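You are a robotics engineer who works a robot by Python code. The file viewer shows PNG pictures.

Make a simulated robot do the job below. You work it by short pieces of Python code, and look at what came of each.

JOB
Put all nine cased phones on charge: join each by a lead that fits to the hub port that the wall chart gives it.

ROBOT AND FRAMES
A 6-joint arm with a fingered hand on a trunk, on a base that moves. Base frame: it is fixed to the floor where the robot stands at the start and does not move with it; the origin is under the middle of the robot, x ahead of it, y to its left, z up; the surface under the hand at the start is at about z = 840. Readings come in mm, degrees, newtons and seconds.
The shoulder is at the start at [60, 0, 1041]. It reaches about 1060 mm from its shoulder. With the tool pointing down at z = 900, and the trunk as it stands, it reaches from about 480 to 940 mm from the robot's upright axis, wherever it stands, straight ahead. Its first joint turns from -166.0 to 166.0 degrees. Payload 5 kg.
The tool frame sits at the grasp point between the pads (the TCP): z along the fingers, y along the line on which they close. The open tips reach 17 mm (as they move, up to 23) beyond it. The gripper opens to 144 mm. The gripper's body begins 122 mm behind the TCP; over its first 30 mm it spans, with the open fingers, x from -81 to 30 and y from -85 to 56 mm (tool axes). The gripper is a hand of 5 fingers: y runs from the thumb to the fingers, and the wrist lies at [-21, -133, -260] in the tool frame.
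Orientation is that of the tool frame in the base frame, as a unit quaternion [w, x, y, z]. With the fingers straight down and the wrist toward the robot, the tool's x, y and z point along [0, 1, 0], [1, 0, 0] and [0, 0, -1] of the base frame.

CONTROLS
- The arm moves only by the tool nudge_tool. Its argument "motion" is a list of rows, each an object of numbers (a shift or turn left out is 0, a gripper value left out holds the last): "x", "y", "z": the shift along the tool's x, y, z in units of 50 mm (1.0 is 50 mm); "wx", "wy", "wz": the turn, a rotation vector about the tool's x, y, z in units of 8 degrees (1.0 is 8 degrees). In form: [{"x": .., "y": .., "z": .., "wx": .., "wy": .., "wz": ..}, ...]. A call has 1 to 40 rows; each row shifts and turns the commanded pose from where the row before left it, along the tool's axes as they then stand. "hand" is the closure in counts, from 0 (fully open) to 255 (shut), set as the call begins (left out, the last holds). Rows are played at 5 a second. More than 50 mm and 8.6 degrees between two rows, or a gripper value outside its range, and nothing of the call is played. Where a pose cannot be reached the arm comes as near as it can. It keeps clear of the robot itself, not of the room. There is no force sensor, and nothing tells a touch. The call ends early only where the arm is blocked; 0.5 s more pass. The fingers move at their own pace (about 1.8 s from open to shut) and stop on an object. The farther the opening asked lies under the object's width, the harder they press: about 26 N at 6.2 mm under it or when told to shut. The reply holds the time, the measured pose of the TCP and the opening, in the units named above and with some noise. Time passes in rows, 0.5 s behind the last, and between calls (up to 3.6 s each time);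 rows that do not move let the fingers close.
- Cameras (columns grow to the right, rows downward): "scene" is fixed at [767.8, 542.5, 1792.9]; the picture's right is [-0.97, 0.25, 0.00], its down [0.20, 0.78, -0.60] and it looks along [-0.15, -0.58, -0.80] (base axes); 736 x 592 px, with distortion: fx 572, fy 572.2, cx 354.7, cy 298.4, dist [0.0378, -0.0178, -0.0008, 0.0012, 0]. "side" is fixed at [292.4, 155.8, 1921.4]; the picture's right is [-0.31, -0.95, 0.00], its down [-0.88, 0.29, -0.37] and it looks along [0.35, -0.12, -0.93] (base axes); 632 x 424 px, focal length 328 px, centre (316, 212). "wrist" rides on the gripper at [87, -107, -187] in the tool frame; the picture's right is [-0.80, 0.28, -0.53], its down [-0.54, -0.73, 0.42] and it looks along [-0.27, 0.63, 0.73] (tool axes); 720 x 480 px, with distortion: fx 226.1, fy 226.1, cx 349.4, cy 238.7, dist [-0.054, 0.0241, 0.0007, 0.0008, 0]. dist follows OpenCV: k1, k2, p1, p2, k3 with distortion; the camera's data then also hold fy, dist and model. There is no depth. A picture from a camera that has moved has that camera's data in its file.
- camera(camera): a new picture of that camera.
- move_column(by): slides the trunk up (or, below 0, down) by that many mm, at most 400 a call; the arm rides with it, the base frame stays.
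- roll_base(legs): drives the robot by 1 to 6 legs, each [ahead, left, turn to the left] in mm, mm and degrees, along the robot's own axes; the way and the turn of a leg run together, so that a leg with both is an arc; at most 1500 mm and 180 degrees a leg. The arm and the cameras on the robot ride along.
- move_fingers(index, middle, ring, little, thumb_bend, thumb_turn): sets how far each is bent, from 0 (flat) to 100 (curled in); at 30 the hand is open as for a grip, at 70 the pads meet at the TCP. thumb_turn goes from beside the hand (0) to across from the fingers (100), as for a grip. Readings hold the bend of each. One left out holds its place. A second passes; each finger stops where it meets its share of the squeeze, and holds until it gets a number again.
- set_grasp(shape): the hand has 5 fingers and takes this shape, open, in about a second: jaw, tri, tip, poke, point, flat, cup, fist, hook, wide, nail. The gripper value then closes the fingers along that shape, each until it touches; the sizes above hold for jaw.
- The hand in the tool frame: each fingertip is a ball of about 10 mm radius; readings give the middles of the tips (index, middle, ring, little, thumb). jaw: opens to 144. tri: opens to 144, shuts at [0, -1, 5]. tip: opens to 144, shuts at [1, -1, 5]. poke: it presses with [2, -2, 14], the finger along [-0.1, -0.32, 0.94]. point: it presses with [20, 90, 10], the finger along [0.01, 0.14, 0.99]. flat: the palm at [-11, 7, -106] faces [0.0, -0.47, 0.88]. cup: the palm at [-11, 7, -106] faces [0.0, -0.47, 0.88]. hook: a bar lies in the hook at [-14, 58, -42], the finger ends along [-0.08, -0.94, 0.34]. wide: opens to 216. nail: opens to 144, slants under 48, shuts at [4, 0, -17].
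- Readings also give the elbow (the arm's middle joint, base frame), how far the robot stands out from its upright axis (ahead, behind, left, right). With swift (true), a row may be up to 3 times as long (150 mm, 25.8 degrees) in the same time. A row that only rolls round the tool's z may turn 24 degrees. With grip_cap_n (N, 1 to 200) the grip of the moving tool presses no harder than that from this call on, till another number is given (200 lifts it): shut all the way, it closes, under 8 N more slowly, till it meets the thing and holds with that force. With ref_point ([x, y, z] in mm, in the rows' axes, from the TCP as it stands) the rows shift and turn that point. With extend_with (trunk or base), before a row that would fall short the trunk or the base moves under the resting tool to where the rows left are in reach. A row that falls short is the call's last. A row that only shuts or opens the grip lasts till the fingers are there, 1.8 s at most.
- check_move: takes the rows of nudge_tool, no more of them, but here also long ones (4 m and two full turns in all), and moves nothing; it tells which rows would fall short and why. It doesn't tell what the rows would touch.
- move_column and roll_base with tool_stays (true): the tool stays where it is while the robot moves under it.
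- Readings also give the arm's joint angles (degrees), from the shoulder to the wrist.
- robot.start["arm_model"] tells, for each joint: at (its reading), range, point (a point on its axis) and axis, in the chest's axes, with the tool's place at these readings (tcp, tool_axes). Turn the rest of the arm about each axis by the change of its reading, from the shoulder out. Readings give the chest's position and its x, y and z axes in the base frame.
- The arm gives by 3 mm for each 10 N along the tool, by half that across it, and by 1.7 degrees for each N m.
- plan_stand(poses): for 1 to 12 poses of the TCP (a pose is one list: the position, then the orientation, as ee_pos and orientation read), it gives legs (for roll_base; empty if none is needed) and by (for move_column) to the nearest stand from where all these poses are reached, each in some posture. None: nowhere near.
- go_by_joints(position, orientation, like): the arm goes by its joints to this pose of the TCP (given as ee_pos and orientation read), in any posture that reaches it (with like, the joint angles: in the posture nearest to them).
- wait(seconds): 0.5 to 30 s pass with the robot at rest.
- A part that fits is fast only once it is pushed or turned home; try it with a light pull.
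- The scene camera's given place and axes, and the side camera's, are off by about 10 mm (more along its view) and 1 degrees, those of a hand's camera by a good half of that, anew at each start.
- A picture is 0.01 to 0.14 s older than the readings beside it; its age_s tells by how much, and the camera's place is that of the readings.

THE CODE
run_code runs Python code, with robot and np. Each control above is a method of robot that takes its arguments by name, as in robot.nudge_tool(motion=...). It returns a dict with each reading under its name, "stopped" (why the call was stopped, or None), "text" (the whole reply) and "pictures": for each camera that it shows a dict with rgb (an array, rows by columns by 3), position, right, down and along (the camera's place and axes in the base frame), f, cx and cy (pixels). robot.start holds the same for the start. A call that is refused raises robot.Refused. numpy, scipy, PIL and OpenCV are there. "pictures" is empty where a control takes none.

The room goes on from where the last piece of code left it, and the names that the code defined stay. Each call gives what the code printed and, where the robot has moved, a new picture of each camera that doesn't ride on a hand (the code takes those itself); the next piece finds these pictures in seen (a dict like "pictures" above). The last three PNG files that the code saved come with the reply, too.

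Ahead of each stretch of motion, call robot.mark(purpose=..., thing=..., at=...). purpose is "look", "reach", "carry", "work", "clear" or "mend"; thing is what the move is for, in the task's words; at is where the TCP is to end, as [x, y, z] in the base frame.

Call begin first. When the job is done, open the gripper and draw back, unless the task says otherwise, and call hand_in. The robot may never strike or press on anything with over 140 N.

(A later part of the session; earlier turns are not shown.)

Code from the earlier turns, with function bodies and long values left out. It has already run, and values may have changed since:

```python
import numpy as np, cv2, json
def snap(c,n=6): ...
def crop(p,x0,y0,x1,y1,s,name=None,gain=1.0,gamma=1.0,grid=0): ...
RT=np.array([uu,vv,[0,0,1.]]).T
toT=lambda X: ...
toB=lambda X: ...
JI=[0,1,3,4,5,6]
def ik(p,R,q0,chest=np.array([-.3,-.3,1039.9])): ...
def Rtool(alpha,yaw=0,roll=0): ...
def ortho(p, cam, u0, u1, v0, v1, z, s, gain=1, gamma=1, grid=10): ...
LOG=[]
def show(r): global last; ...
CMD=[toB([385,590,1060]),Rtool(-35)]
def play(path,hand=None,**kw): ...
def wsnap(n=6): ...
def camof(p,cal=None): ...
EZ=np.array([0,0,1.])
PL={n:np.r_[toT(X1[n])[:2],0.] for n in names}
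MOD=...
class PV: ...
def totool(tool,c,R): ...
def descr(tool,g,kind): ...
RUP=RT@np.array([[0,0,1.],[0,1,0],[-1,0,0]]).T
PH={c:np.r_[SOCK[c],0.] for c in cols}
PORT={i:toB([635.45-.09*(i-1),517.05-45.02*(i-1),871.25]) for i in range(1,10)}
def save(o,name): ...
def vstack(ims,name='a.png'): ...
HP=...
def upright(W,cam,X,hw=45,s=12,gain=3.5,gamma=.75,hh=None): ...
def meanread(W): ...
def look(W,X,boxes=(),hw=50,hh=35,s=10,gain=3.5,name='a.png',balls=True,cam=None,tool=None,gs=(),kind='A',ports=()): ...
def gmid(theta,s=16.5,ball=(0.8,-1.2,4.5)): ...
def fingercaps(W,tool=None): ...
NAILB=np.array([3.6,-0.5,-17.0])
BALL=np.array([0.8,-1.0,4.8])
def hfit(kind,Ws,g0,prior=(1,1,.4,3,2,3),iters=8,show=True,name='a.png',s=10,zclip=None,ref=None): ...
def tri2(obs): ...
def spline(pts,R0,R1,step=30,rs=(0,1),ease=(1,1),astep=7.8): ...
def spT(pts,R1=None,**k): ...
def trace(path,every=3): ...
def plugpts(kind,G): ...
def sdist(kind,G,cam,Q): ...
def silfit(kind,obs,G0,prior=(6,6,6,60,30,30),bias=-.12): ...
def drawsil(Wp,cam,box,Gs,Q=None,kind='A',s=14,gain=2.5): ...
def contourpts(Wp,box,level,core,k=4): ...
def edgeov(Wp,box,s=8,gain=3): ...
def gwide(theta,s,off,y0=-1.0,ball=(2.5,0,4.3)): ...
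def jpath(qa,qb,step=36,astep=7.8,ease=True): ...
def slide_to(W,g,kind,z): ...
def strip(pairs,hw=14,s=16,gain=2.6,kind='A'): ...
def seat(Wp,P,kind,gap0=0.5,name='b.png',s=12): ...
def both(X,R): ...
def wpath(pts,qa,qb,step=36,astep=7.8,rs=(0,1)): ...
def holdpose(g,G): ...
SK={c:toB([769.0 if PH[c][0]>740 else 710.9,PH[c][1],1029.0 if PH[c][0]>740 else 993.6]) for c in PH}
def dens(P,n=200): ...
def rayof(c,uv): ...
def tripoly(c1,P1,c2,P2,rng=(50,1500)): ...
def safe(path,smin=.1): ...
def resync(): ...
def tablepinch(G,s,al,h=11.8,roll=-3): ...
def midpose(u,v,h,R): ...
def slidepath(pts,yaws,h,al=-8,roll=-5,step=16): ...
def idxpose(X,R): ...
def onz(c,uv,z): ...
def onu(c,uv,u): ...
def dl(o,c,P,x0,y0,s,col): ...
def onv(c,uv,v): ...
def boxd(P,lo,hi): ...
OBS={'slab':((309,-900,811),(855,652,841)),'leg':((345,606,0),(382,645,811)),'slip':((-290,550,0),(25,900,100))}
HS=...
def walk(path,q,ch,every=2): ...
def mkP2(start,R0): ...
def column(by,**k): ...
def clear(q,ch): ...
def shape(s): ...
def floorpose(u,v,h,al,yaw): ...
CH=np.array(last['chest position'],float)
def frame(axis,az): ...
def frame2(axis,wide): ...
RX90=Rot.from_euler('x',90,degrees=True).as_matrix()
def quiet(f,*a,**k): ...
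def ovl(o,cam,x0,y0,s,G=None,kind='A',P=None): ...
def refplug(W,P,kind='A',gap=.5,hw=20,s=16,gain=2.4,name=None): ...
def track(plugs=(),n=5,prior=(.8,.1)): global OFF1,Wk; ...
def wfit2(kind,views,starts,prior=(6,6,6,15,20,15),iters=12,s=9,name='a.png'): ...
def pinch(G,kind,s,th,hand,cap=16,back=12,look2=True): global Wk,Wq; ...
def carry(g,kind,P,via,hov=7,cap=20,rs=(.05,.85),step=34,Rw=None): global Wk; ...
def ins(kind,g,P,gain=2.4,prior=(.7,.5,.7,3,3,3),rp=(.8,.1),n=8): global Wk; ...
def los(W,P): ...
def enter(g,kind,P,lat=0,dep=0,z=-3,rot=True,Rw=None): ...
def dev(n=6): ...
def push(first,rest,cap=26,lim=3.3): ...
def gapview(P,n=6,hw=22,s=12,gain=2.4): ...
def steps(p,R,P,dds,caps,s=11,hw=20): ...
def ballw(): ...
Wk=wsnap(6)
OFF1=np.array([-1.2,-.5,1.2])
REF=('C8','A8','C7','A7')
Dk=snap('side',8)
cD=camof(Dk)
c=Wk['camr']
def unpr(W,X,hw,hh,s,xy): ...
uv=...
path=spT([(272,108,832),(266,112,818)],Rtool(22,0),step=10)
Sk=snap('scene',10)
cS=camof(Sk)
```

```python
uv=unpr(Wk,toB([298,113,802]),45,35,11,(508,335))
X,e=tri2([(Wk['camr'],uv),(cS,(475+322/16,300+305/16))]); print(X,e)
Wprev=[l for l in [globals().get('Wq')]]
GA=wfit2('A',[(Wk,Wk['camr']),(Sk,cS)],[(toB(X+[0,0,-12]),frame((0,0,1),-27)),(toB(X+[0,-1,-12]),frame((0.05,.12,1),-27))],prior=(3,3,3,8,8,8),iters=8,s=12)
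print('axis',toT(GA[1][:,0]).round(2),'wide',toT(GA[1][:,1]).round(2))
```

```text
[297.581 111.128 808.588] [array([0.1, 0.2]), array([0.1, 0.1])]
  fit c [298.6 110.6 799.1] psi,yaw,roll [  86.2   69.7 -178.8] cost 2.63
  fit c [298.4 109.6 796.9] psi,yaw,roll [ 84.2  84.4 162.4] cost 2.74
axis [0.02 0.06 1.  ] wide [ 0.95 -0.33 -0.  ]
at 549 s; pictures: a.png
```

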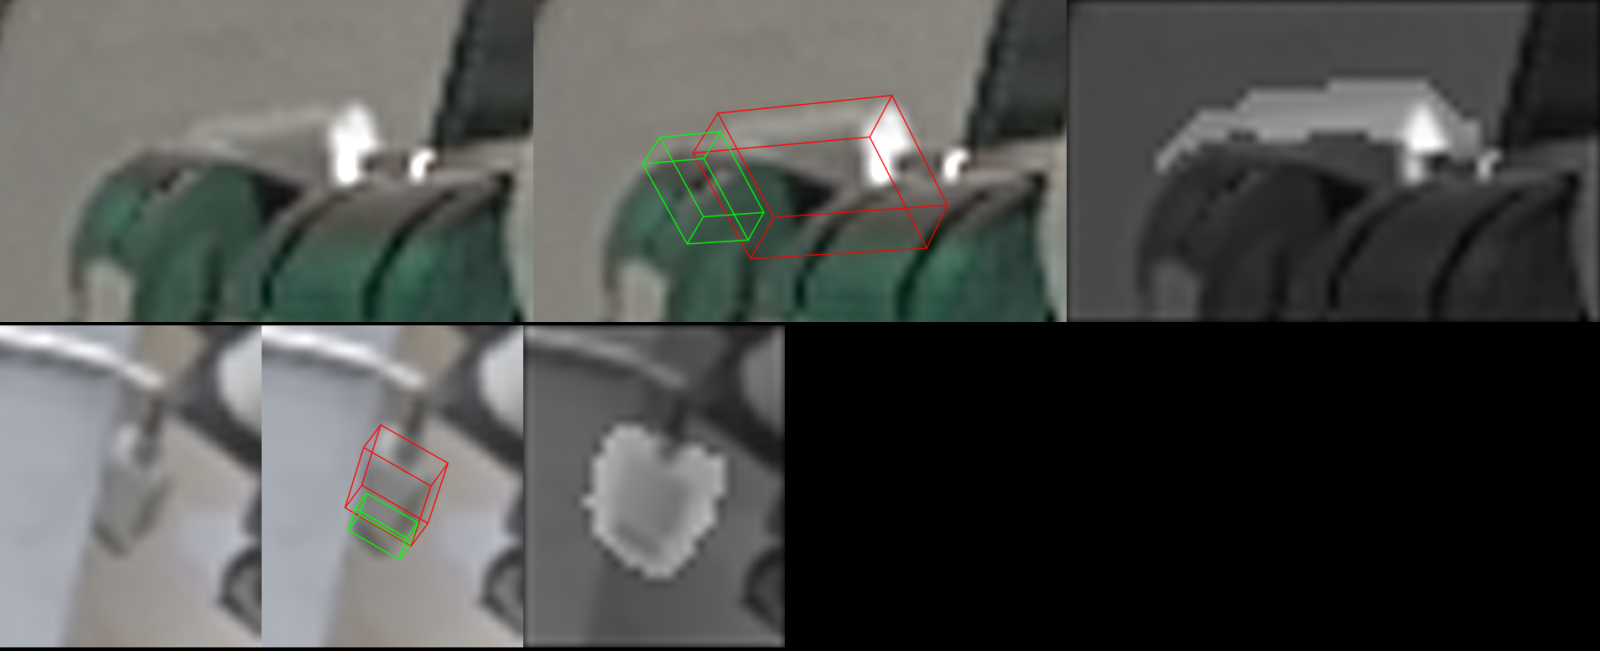

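```python
import inspect
np.set_printoptions(suppress=True,precision=3,linewidth=160)
print('RT',RT); print('RUP',RUP); print('RX90',RX90); print('BALL',BALL,'NAILB',NAILB)
print('PORT',{k:toT(v).round(1) for k,v in PORT.items()})
print('SK',{k:toT(v).round(1) for k,v in SK.items()})
print('PH',PH)
print('MOD',MOD)
print('OBS',OBS)
print('PL',PL)
print('CH',CH)
print(last.keys())
```

```text
RT [[ 0.84   0.543  0.   ]
 [-0.543  0.84   0.   ]
 [ 0.     0.     1.   ]]
RUP [[ 0.     0.543 -0.84 ]
 [ 0.     0.84   0.543]
 [ 1.     0.     0.   ]]
RX90 [[ 1.  0.  0.]
 [ 0.  0. -1.]
 [ 0.  1.  0.]]
BALL [ 0.8 -1.   4.8] NAILB [  3.6  -0.5 -17. ]
PORT {1: array([635.4, 517. , 871.2]), 2: array([635.4, 472. , 871.2]), 3: array([635.3, 427. , 871.2]), 4: array([635.2, 382. , 871.2]), 5: array([635.1, 337. , 871.2]), 6: array([635. , 291.9, 871.2]), 7: array([634.9, 246.9, 871.2]), 8: array([634.8, 201.9, 871.2]), 9: array([634.7, 156.9, 871.2])}
SK {'red': array([ 769. ,  524.9, 1029. ]), 'blue': array([ 769. ,  430.8, 1029. ]), 'green': array([ 769.,  337., 1029.]), 'purple': array([ 769. ,  242.8, 1029. ]), 'black': array([ 769. ,  149.1, 1029. ]), 'white': array([710.9, 477.8, 993.6]), 'yellow': array([710.9, 383.9, 993.6]), 'pink': array([710.9, 290. , 993.6]), 'orange': array([710.9, 196.1, 993.6])}
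PH {'red': array([ 769.171,  524.898, 1028.79 ,    0.187]), 'blue': array([ 769.185,  430.814, 1027.805,   -0.096]), 'green': array([ 768.647,  336.952, 1029.631,    0.104]), 'purple': array([ 767.393,  242.822, 1025.376,   -2.186]), 'black': array([ 768.616,  149.086, 1029.186,    0.142]), 'white': array([711.16 , 477.817, 993.541,  -0.523]), 'yellow': array([710.873, 383.871, 993.587,  -0.413]), 'pink': array([710.344, 290.031, 994.327,  -0.568]), 'orange': array([710.675, 196.117, 993.492,   0.124])}
MOD {'A': array([12.  ,  7.95,  3.5 ,  1.  ,  8.9 ,  6.15,  2.35,  0.4 ,  2.3 ,  7.  ]), 'C': array([11.9 ,  6.  ,  3.25,  1.  ,  6.5 ,  4.2 ,  1.3 ,  1.  ,  2.3 ,  7.  ]), 'B': array([11.9 ,  4.5 ,  3.6 ,  1.  ,  9.  ,  2.  ,  2.  ,  1.95,  2.3 ,  7.  ])}
OBS {'slab': ((309, -900, 811), (855, 652, 841)), 'leg': ((341, 604, 0), (382, 645, 811)), 'slip': ((-290, 550, 0), (25, 900, 100)), 'hub': ((600, 100, 841), (651, 560, 871)), 'ph': ((700, 110, 841), (790, 515, 1000)), 'wall': ((855, -900, 0), (900, 1200, 2000)), 'ph2': ((755, 110, 841), (790, 565, 1030)), 'cords': ((520, 430, 841), (680, 540, 960))}
PL {'A1': array([374.95 , 620.027,  12.54 ]), 'C1': array([414.488, 597.445,  13.948]), 'A2': array([380.494, 457.035,  22.787]), 'C2': array([358.047, 504.665,   5.089]), 'A3': array([353.025, 462.039,  16.736]), 'C3': array([347.252, 436.758,   9.554]), 'A4': array([378.626, 415.624,  -6.014]), 'C4': array([375.006, 383.703,  -4.812]), 'A5': array([353.049, 351.717,  -1.48 ]), 'C5': array([351.582, 319.725,  -1.415]), 'A6': array([348.987, 289.58 ,   1.053]), 'C6': array([349.243, 257.466,   0.68 ]), 'A7': array([349.095, 227.194,   1.696]), 'C7': array([349.687, 195.313,   0.542]), 'A8': array([360.523, 161.597,   1.508]), 'C8': array([360.822, 129.584,   0.636]), 'A9':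 array([371.67 ,  97.479,  -0.966]), 'C9': array([370.585,  65.556,  -1.321])}
CH [  51.3  204.1 1167.7]
dict_keys(['stopped', 'text', 't', 'ee_pos', 'orientation', 'gripper_width', 'shape', 'bend', 'fingertips', 'joint angles', 'elbow', "joints allow a turn about the tool's z of", 'trunk travel left (down, up)', 'robot x, y, heading', 'stands out', 'chest position', 'chest axes', 'pictures'])
at 549 s; pictures: none, as the robot has not moved
```

```python
print(HS, HP)
S=snap('scene',4) if 'n' in inspect.signature(snap).parameters else None
```

```text
(p, cam, u0, u1, v0, v1, z, s, gain=1, gamma=1, grid=10)
[((0, 0, 0), 14), ((5, 35, -25), 14), ((5, 55, -55), 14), ((-16, 45, -42), 14), ((-40, 45, -48), 14), ((-66, 45, -68), 14), ((5, 42, -105), 18), ((-62, 38, -110), 20), ((0, -35, -25), 14), ((0, -50, -60), 24), ((-5, -45, -105), 36), ((-50, -15, -140), 34), ((-21, -55, -165), 42), ((-21, -85, -205), 42), ((87, -107, -187), 28), ((45, -100, -200), 14)] [[   0.    0.   10.]
 [  34.   91.    0.]
 [ -82.   90.  -30.]
 [ -82.  -60. -150.]
 [  34.  -94. -100.]
 [  87. -107. -187.]
 [ 110. -120. -200.]
 [ -21. -133. -260.]
 [   0.  -94.    0.]
 [  34.   60. -100.]
 [ -82.   58. -100.]]
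at 549 s; pictures: none, as the robot has not moved
```

```python
S=snap('scene',6); D=snap('side',6); Wk=wsnap(6)
crop(S,0,0,736,592,2,'a.png',gain=1.2)
crop(Wk,0,0,720,480,2,'b.png',gain=2.0,gamma=.8)
cs=camof(S)
save(ortho(S,cs,240,880,-20,680,841,1.8,gain=1.3,grid=50),'c.png')
```

```text
at 549 s; pictures: a.png, b.png, c.png
```

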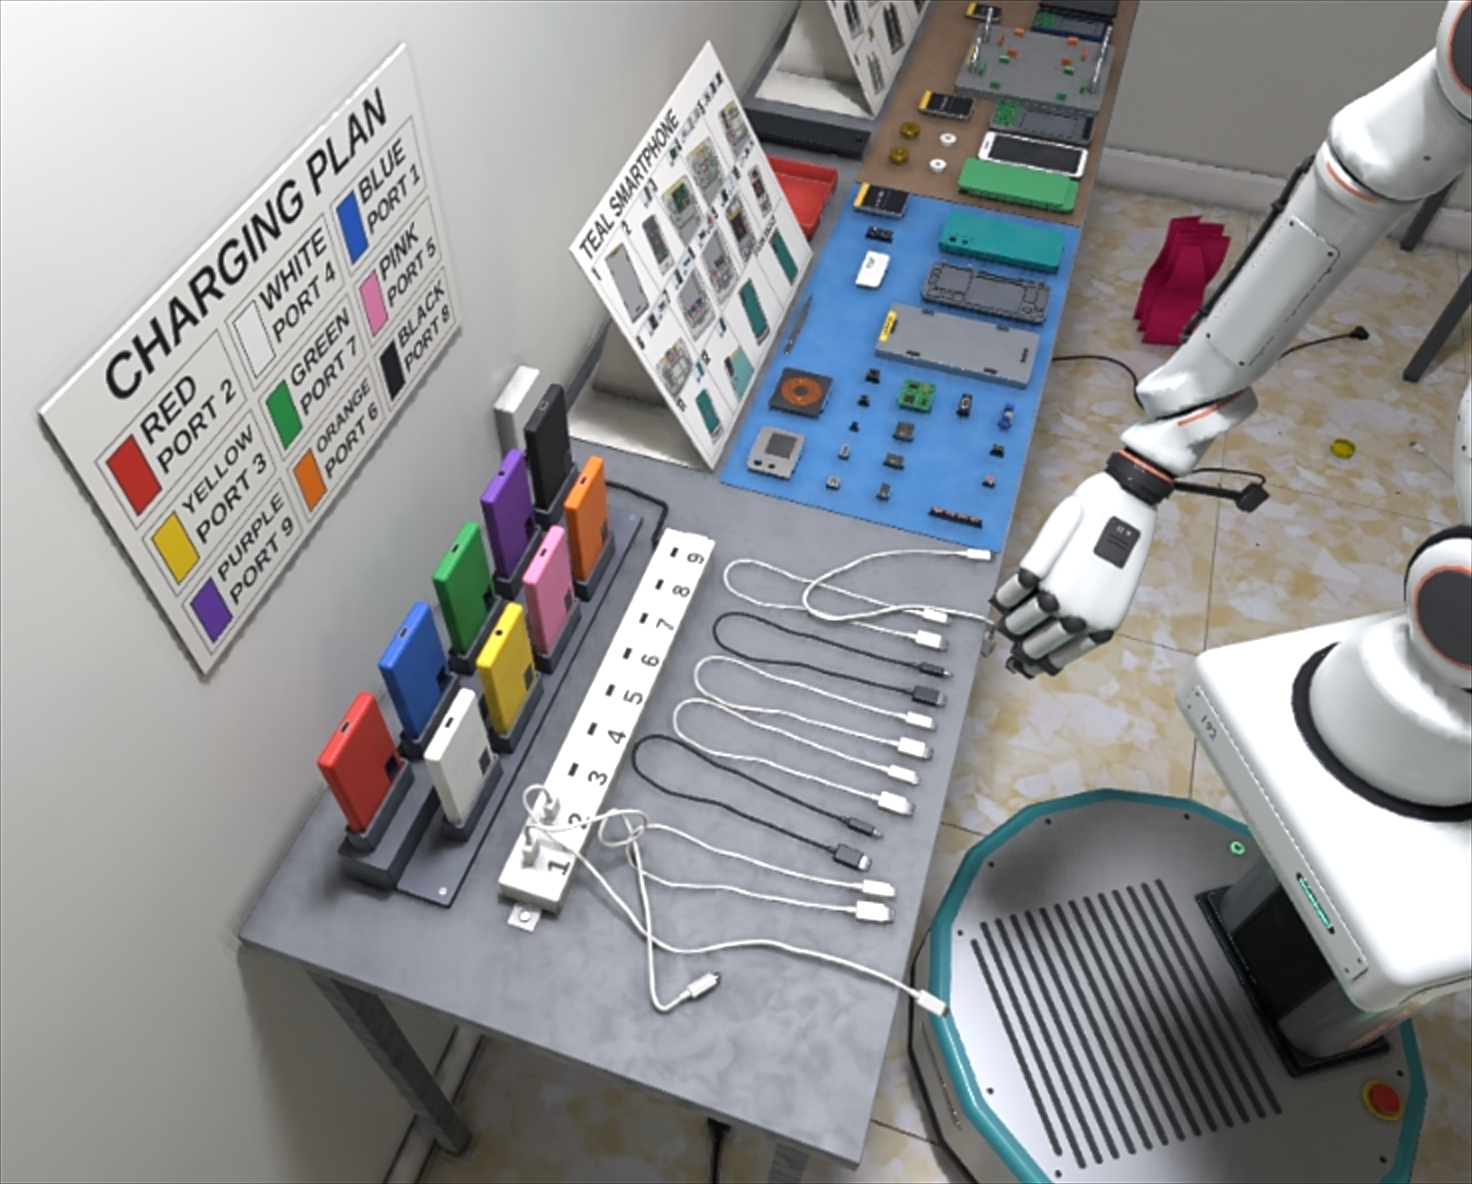

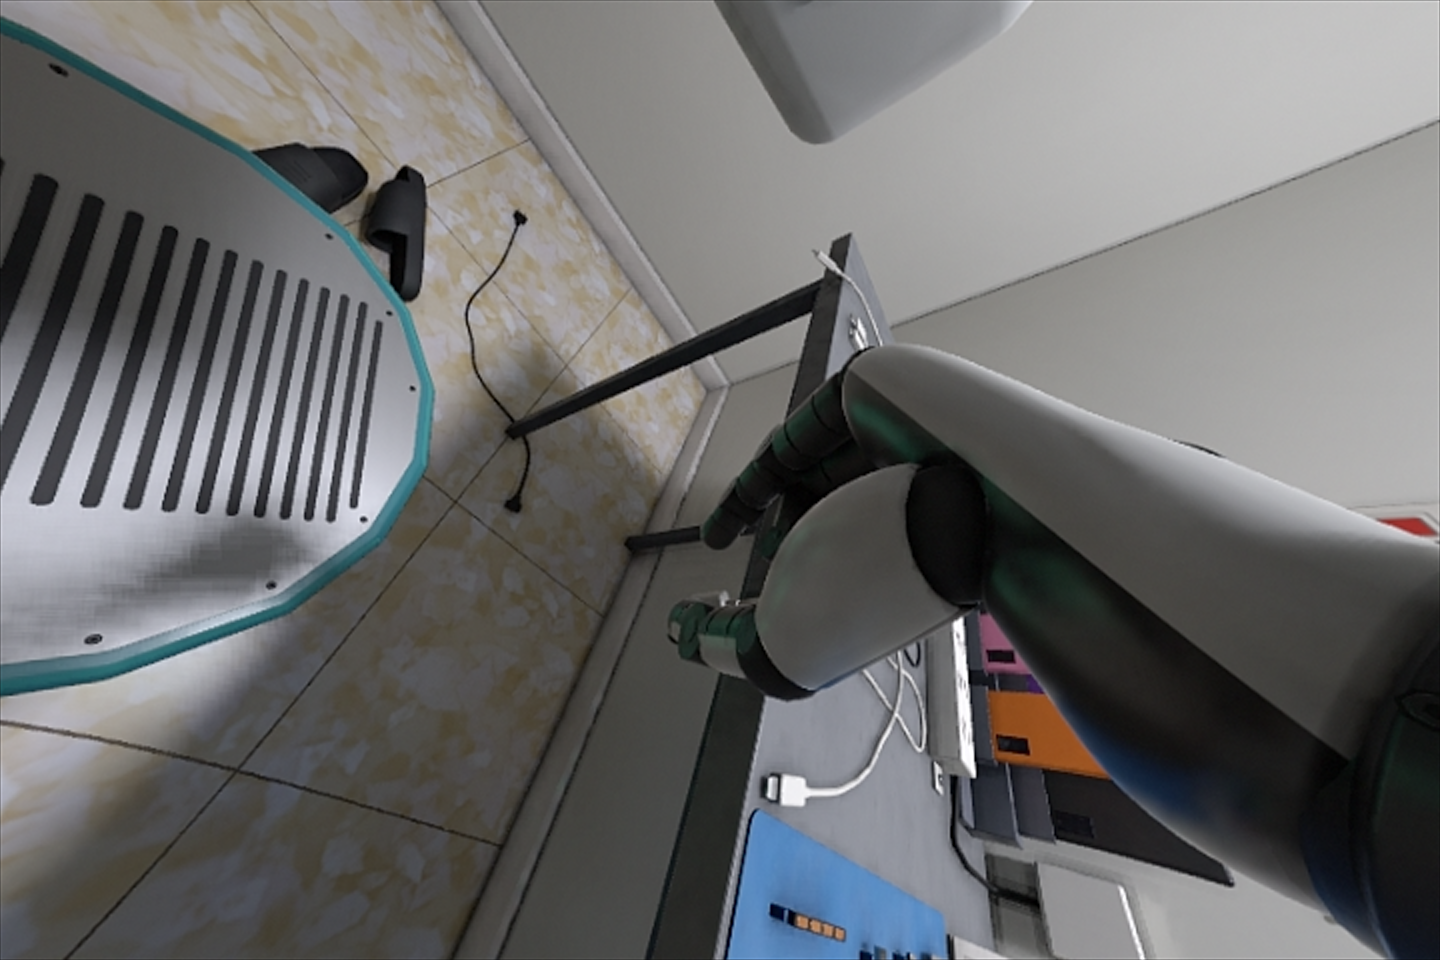

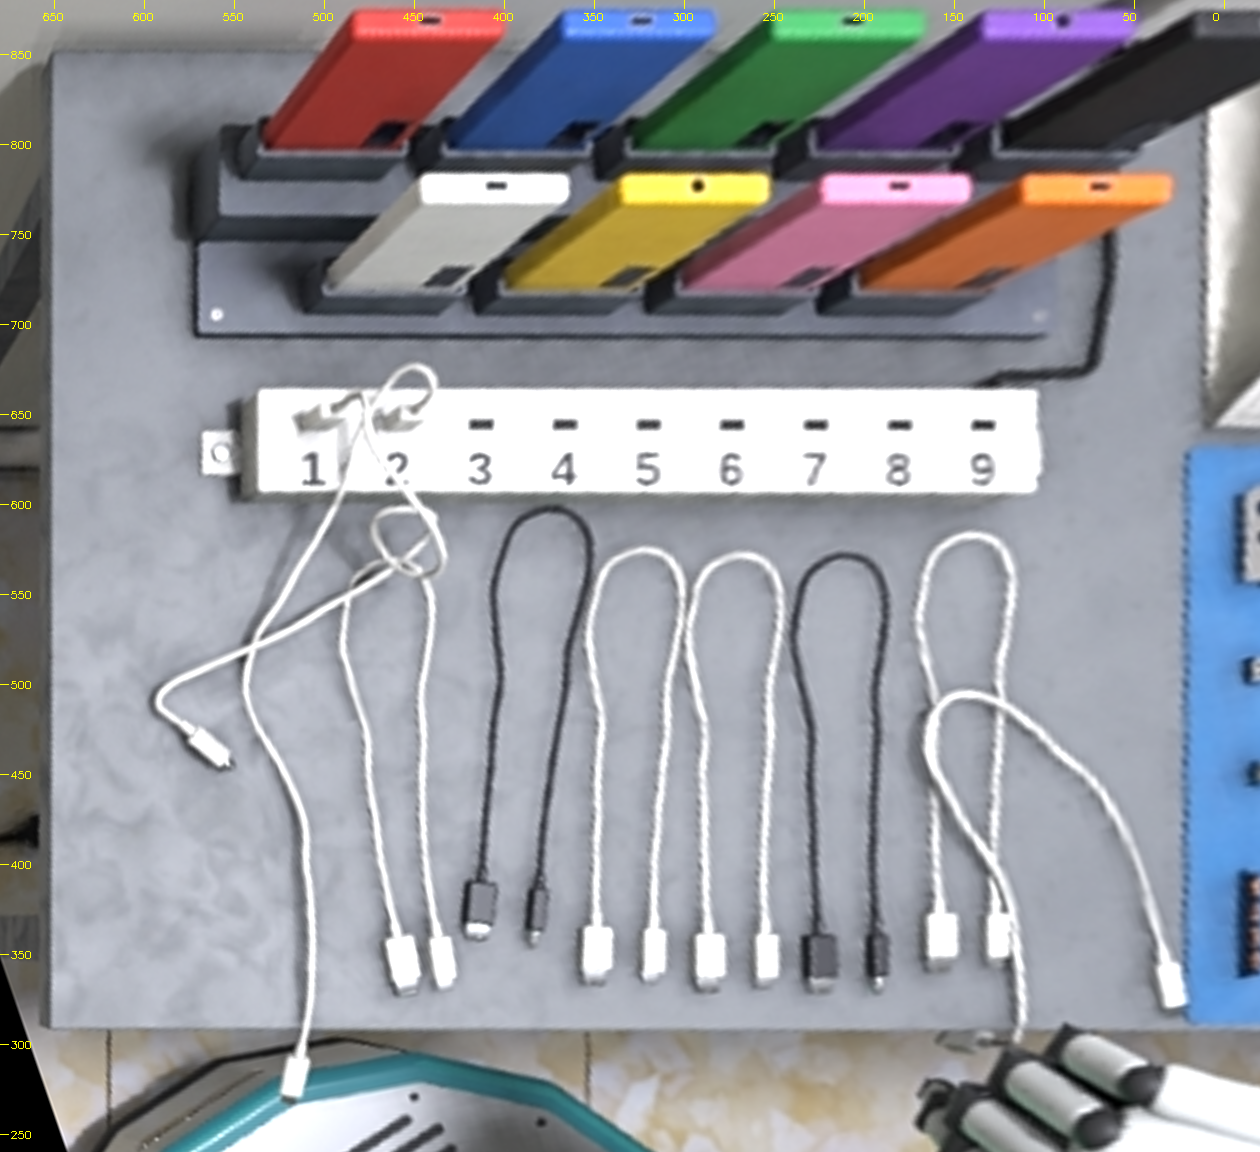

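```python
print(toT(GA[0]),toT(GA[1].T).round(2))
for al in (30,35,40):
  for yw in (0,-8,-15):
    R=Rtool(al,yw); b=GA[0]+GA[1][:,0]*3.5; p=b-R@BALL-toB(OFF1)
    q,e,s=ik(p,R,np.array(last['joint angles'],float),CH); o=clear(q,CH)
    print(al,yw,toT(p).round(1),q[JI].round(),'e%.2f s%.2f'%(e,s),{k:int(v) for k,v in o.items() if v<100})
```

```text
[298.551 110.637 799.128] [[ 0.02  0.06  1.  ]
 [ 0.95 -0.33 -0.  ]
 [ 0.33  0.94 -0.07]]
30 0 [297.6 112.7 805.6] [ 84.  33. 139. -99. -57. -18.] e0.00 s0.34 {'slab': -1}
30 -8 [297.7 112.9 805.6] [ 84.  32. 142. -90. -55. -22.] e0.00 s0.31 {'slab': -1}
30 -15 [297.9 113.1 805.6] [ 84.  31. 146. -82. -54. -25.] e0.00 s0.29 {'slab': -3}
35 0 [297.2 112.7 805.4] [ 87.  35. 140. -95. -59. -27.] e0.00 s0.34 {'slab': 0}
35 -8 [297.4 113.  805.4] [ 87.  34. 144. -86. -58. -31.] e0.00 s0.31 {'slab': -1}
35 -15 [297.5 113.2 805.4] [ 87.  33. 147. -76. -57. -35.] e0.00 s0.29 {'slab': -1}
40 0 [296.8 112.7 805.2] [ 90.  37. 141. -92. -62. -35.] e0.00 s0.35 {'slab': 0}
40 -8 [297.  113.  805.2] [ 90.  36. 145. -82. -61. -39.] e0.00 s0.32 {'slab': 0}
40 -15 [297.2 113.3 805.2] [ 90.  36. 148. -72. -61. -43.] e0.00 s0.30 {'slab': 0}
at 549 s; pictures: none, as the robot has not moved
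```

```python
THING='hub plug of lead 9 (black phone)'
R=Rtool(35,-5); b=toB([298.3,110.4,800.8]); p=b-R@BALL-toB(OFF1)
robot.mark(purpose='mend',thing=THING,at=list(p))
path=spline([CMD[0],p-toB([14,0,-5]),p-toB([1,0,0])],CMD[1],R,step=9,rs=(0,.8))
walk(path,last['joint angles'],CH,0)
play(safe(path),hand=205)
track(n=8); S=snap('scene',8); cs=camof(S)
G0=(toB([298.4,110.3,797.5]),GA[1])
look(Wk,G0[0],hw=35,hh=35,s=9,gain=3,gs=[totool(Wk['tool'],*G0)],tool=Wk['tool'],cam=Wk['camr'],name='b.png')
uv=np.ravel(cs.proj(G0[0])); x0,y0=int(uv[0])-30,int(uv[1])-30
save(ovl(crop(S,x0,y0,x0+60,y0+60,14,gain=1.4),cs,x0,y0,14,G0),'a.png')
```

```text
min {'slab': 0, 'leg': 427, 'slip': 849, 'hub': 272, 'ph': 371, 'wall': 526, 'ph2': 426, 'cords': 328, 'base': 492, 'floor': 807}
   rows 5 jstep 9 smin 0.32 [  84.   29.  140. -106.  -58.  -30.] [ 88.  35. 143. -89. -56.  -9.] cam z 907
t 550.6 T [295.715 113.22  804.6  ] alpha 34.5 y [0.081 0.997 0.004] w 24.9 stop None q [86.9, 34.6, 0.0, 142.2, -89.6, -58.1, -29.2] chest [48.5, 202.0, 1168.2]
   n 5 cmd [295.966 112.411 803.612] meas-cmd [-0.251  0.809  0.988] rot [0.25  0.403 0.327] tips [0.0, 23.8, 5.9] [-0.3, -25.3, 5.1]
resect n 8 4 cost 25/97 d [ 0.066  0.103 -0.874  0.015  0.006  0.067] tool [294.691 111.231 805.332] -cmd [-1.275 -1.18   1.72 ] rot [0.108 0.471 0.25 ]
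at 551 s; pictures: scene, side, b.png, a.png
```

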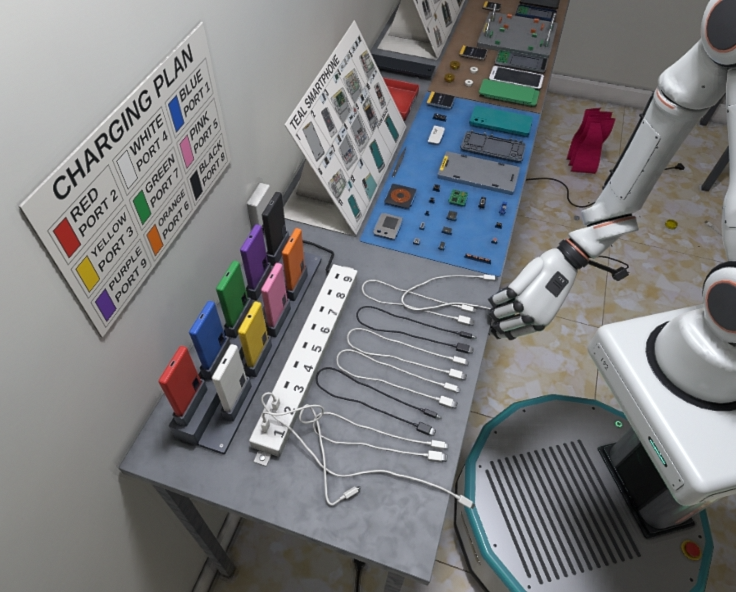

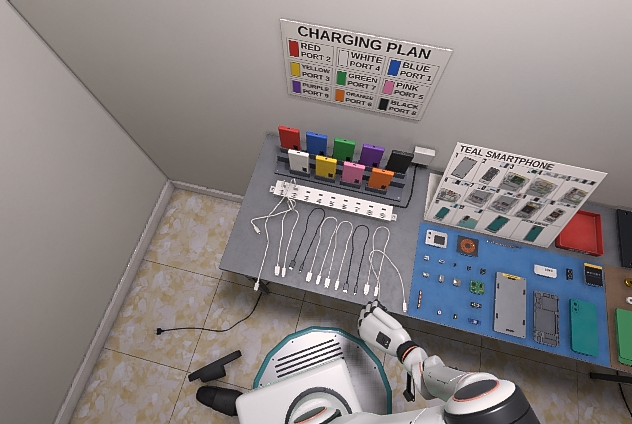

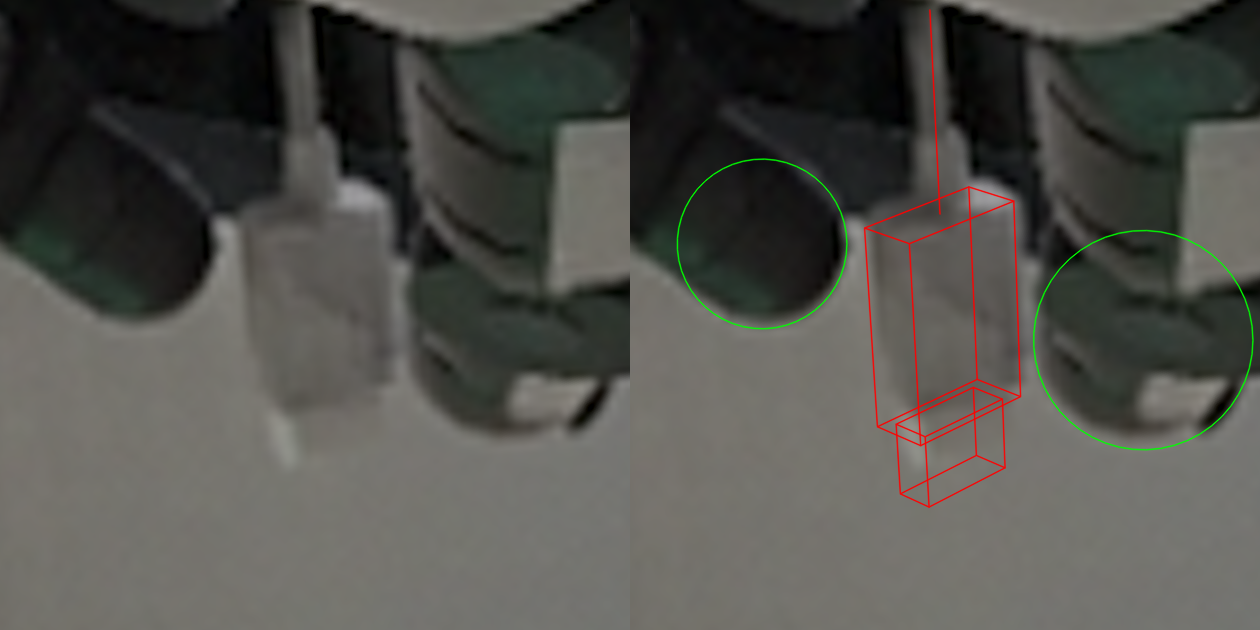

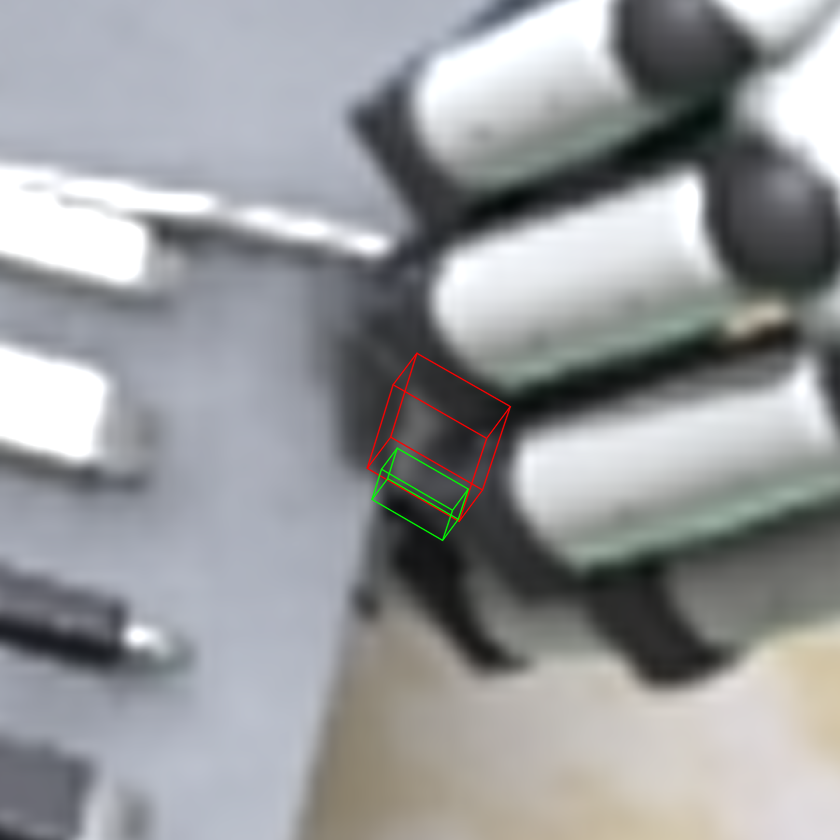

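```python
p=CMD[0]+toB([1.4,.6,1.3]); R=CMD[1]
play([(p,R)]*3,hand=255,grip_cap_n=14)
track(n=8)
g0=gmid(35,15,BALL); g0=(g0[0],g0[1]@RX90)
gA=hfit('A',[Wk],g0,prior=(2.5,2.5,.6,4,5,10),s=12,iters=12)
descr(Wk['tool'],gA,'A'); print('theta',np.degrees(np.arctan2(-gA[1][0,0],-gA[1][2,0])))
im=look(Wk,Wk['tool'][0],hw=35,hh=35,s=9,gain=3,gs=[gA],tool=Wk['tool'],cam=Wk['camr'],name='b.png')
```

```text
t 551.7 T [296.846 112.761 806.   ] alpha 34.5 y [0.081 0.997 0.004] w 0.0 stop None q [86.8, 34.2, 0.0, 142.4, -89.5, -58.2, -28.9] chest [48.5, 202.1, 1168.2]
   n 3 cmd [297.366 113.011 804.912] meas-cmd [-0.52  -0.251  1.088] rot [0.25  0.403 0.327] tips [2.2, 6.3, 5.7] [-1.8, -18.8, 4.8]
resect n 8 4 cost 26/99 d [ 0.177  0.03  -0.328 -0.045  0.021  0.028] tool [295.732 111.704 806.656] -cmd [-1.634 -1.307  1.744] rot [0.147 0.381 0.319]
hfit d [ 0.077 -2.447  0.214  0.97   0.011  0.312] cost 0.97 tip [12.366 -1.217 25.783] balls [ 1.4  2.9 -7.6] [ 4.4  0.6 17.6]
   centre [300.115 110.142 799.309] tip [300.089 110.183 778.409] axis [  0.1  -0.2 100. ] wide [-99.8   6.5   0.1]
theta 34.68786234304969
at 552 s; pictures: scene, side, a.png, b.png
```

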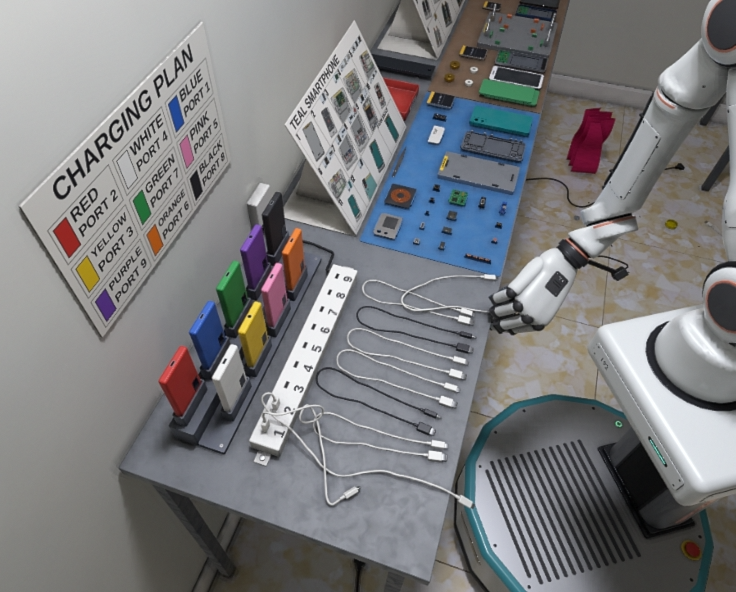

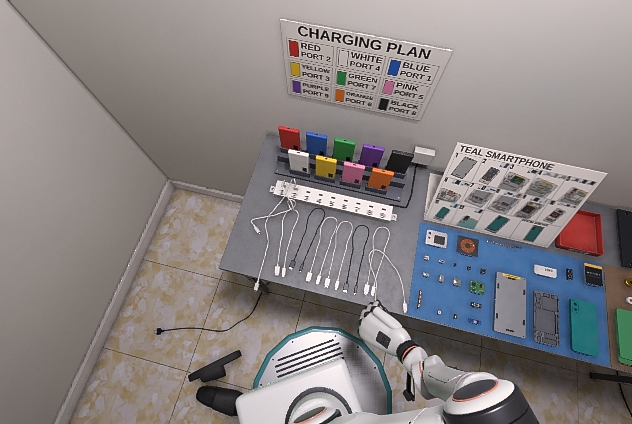

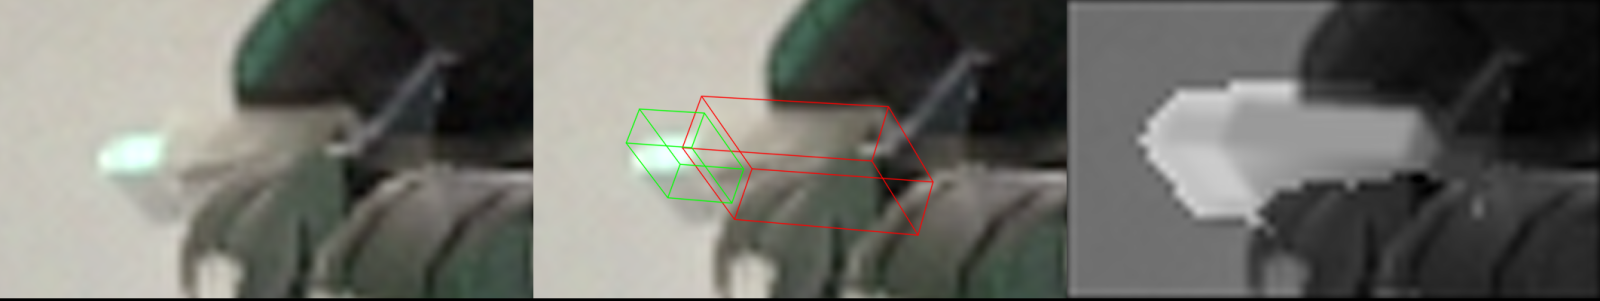

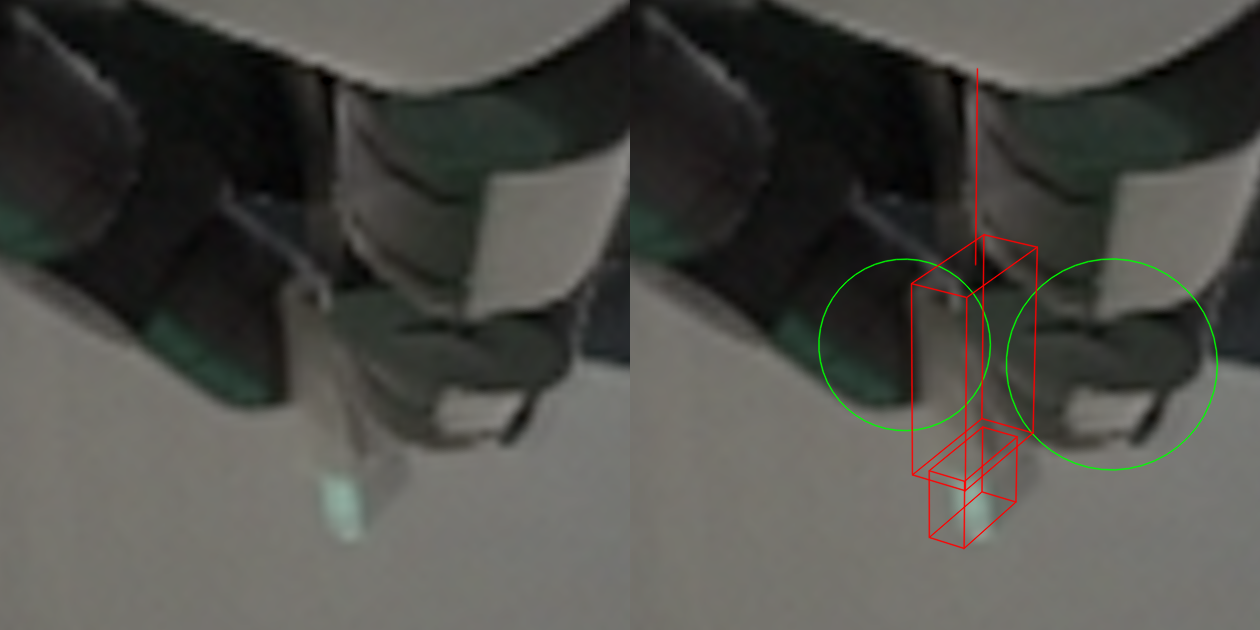

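```python
def gballs(theta,s,kind='A',broad=True,dy=0):
    ft=np.array(last['fingertips']); a,b=ft[0],ft[4]; n=(a-b)/np.linalg.norm(a-b); mid=(a+b)/2+n*.8
    t=np.radians(theta); d=np.array([np.sin(t),0,np.cos(t)]); d=d-n*(d@n); d/=np.linalg.norm(d); ex=-d
    if broad: ez=-n; ey=np.cross(ez,ex)
    else: ey=n*np.sign(gmid(theta)[1][:,1]@n); ez=np.cross(ex,ey)
    return mid+d*(s-12)+ey*dy,np.array([ex,ey,ez]).T
g0=gballs(35,15)
gA=hfit('A',[Wk],g0,prior=(2.5,2.5,.6,4,4,10),s=12,iters=12)
descr(Wk['tool'],gA,'A'); print('theta',np.degrees(np.arctan2(-gA[1][0,0],-gA[1][2,0])))
im=look(Wk,Wk['tool'][0],hw=35,hh=35,s=9,gain=3,gs=[gA],tool=Wk['tool'],cam=Wk['camr'],name='b.png')
```

```text
hfit d [ 1.056  0.815 -0.169 -1.379  1.555 13.406] cost 0.79 tip [ 9.422 -8.104 25.832] balls [  2.1  -1.  -11.7] [ 1.3 -1.5 13.7]
   centre [297.183 105.967 800.171] tip [301.969 103.115 780.027] axis [-22.9  13.6  96.4] wide [-97.3  -3.4 -22.7]
theta 20.65560200770429
at 552 s; pictures: a.png, b.png
```

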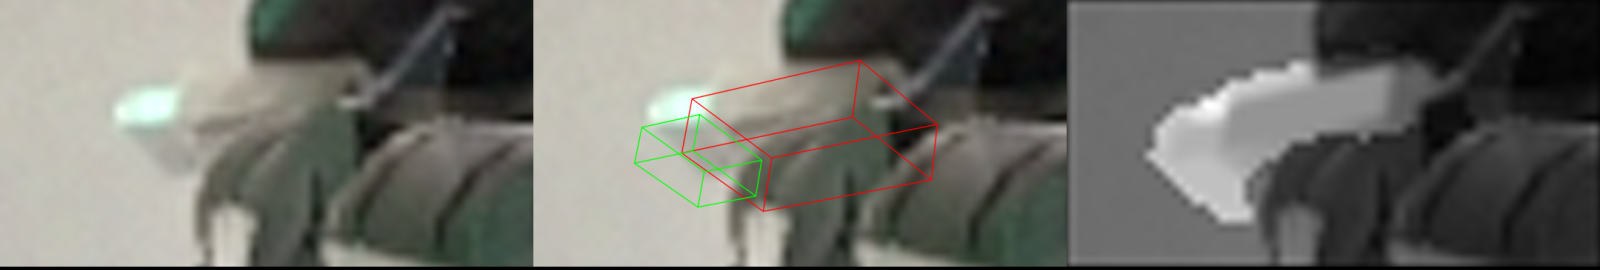

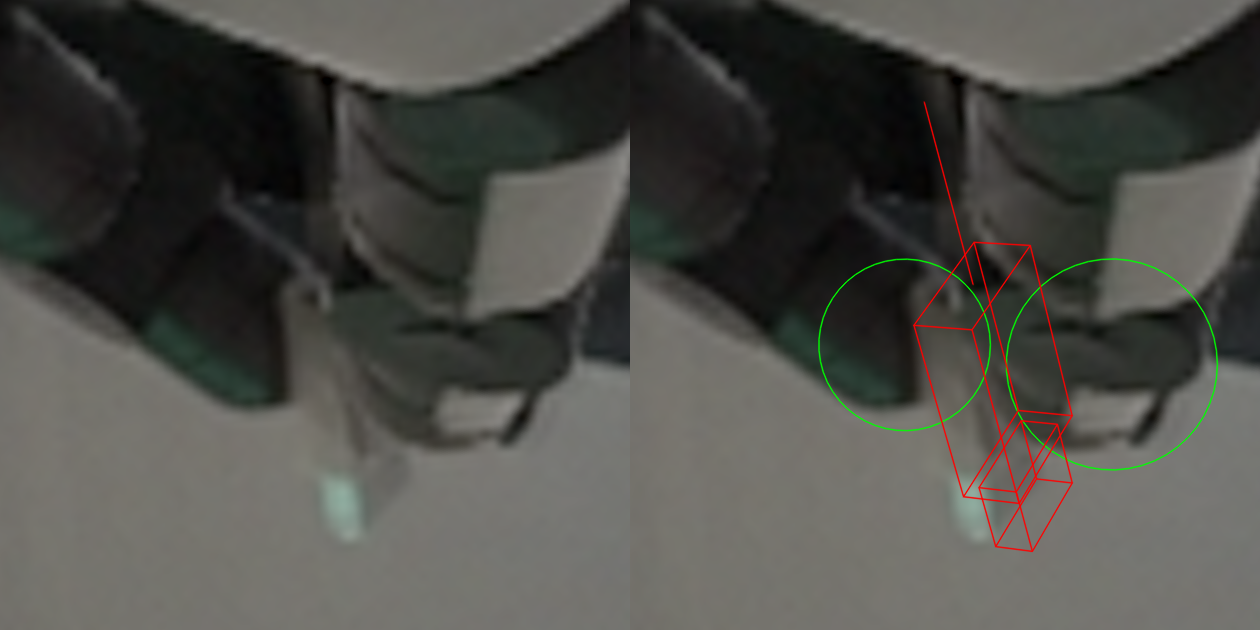

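```python
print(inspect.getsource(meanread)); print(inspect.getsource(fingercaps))
print(Wk['reads'][0].keys())
r=robot.camera(camera='wrist'); print(r['text'])
track(n=8)
im=look(Wk,Wk['tool'][0],hw=35,hh=35,s=9,gain=3,gs=[gA],tool=Wk['tool'],cam=Wk['camr'],name='b.png')
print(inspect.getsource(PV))
```

```text
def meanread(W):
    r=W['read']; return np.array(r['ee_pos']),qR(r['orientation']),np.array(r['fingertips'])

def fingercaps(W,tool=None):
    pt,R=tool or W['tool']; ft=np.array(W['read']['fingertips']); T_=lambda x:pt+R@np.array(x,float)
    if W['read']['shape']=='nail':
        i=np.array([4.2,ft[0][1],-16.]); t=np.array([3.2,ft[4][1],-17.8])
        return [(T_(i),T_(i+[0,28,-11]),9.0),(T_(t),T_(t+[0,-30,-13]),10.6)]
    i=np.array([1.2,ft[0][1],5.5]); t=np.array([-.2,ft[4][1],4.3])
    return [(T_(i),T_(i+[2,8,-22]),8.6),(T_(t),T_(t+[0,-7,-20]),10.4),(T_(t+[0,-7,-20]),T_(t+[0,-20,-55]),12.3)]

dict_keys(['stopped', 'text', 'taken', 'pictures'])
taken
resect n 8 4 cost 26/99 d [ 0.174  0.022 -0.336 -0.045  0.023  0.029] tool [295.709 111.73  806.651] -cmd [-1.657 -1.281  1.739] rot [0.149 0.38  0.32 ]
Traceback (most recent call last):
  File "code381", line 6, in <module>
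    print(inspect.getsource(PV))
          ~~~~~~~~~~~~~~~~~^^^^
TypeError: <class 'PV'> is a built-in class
at 552 s; pictures: b.png
```

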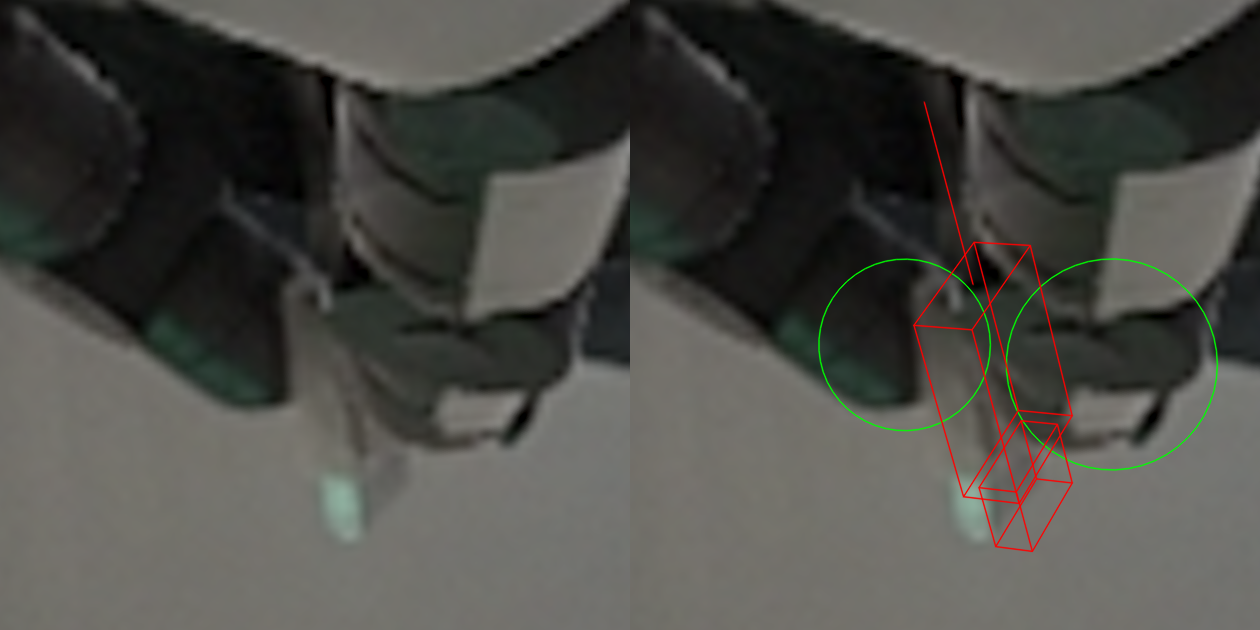

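```python
FT=[]
for i in range(2):
    r=robot.wait(seconds=.5); FT.append(r['fingertips']); print(r['fingertips'][0],r['fingertips'][4],r['gripper_width'],r['bend'])
show(r); LOG[-1]['cmd']=(CMD[0].copy(),CMD[1].copy())
track(n=8)
for dy,th in ((0,35),(3,35),(3,45)):
    g0=gballs(th,15,dy=dy); g0=(g0[0]+np.array([0,1.5,0]),g0[1])
    g=hfit('A',[Wk],g0,prior=(2.5,2.5,1.2,4,4,10),s=12,iters=12,name='a%d%d.png'%(dy,th))
    descr(Wk['tool'],g,'A'); print('theta',np.degrees(np.arctan2(-g[1][0,0],-g[1][2,0])))
```

```text
[2.4, 9.6, 6.2] [-1.1, -14.4, 3.3] 1.1 [68.0, 100.0, 100.0, 100.0, 69.0, 100.0]
[2.4, 9.6, 6.2] [-1.1, -14.4, 3.3] 0.8 [68.0, 100.0, 100.0, 100.0, 69.0, 100.0]
t 553.3 T [296.846 112.761 805.9  ] alpha 34.5 y [0.081 0.997 0.004] w 0.8 stop None q [86.7, 34.2, 0.0, 142.4, -89.5, -58.1, -28.9] chest [48.5, 202.1, 1168.2]
resect n 8 4 cost 24/98 d [ 0.17   0.015 -0.34  -0.048  0.016  0.032] tool [295.768 111.753 806.688] -cmd [-1.598 -1.258  1.776] rot [0.137 0.393 0.316]
hfit d [ 0.167 -2.477  1.034  0.418 -4.394  1.931] cost 0.65 tip [11.425 -3.635 25.92 ] balls [  1.8   2.4 -11.2] [ 3.7  2.5 13.2]
   centre [300.284 109.877 799.643] tip [300.77  107.746 778.858] axis [-2.3 10.2 99.5] wide [-99.9   2.   -2.5]
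theta 32.78129454923331
hfit d [-0.248 -1.683  0.677  0.847 -0.493  2.344] cost 1.12 tip [14.512 -4.944 24.091] balls [  2.8  -1.5 -10.6] [ 3.  -1.2 13.8]
   centre [296.497 110.275 799.198] tip [297.095 106.735 778.609] axis [-2.9 16.9 98.5] wide [-99.9   1.   -3.1]
theta 32.13237219845336
hfit d [-0.928 -0.799  0.578  0.956 -1.298  6.146] cost 1.16 tip [17.837 -4.774 22.08 ] balls [  3.1  -2.7 -10.6] [ 3.7 -2.3 13.9]
   centre [294.955 110.381 798.965] tip [293.243 107.221 778.376] axis [ 8.2 15.1 98.5] wide [-99.7   2.9   7.8]
theta 38.620919701676975
at 553 s; pictures: scene, side, a035.png, a335.png, a345.png
```

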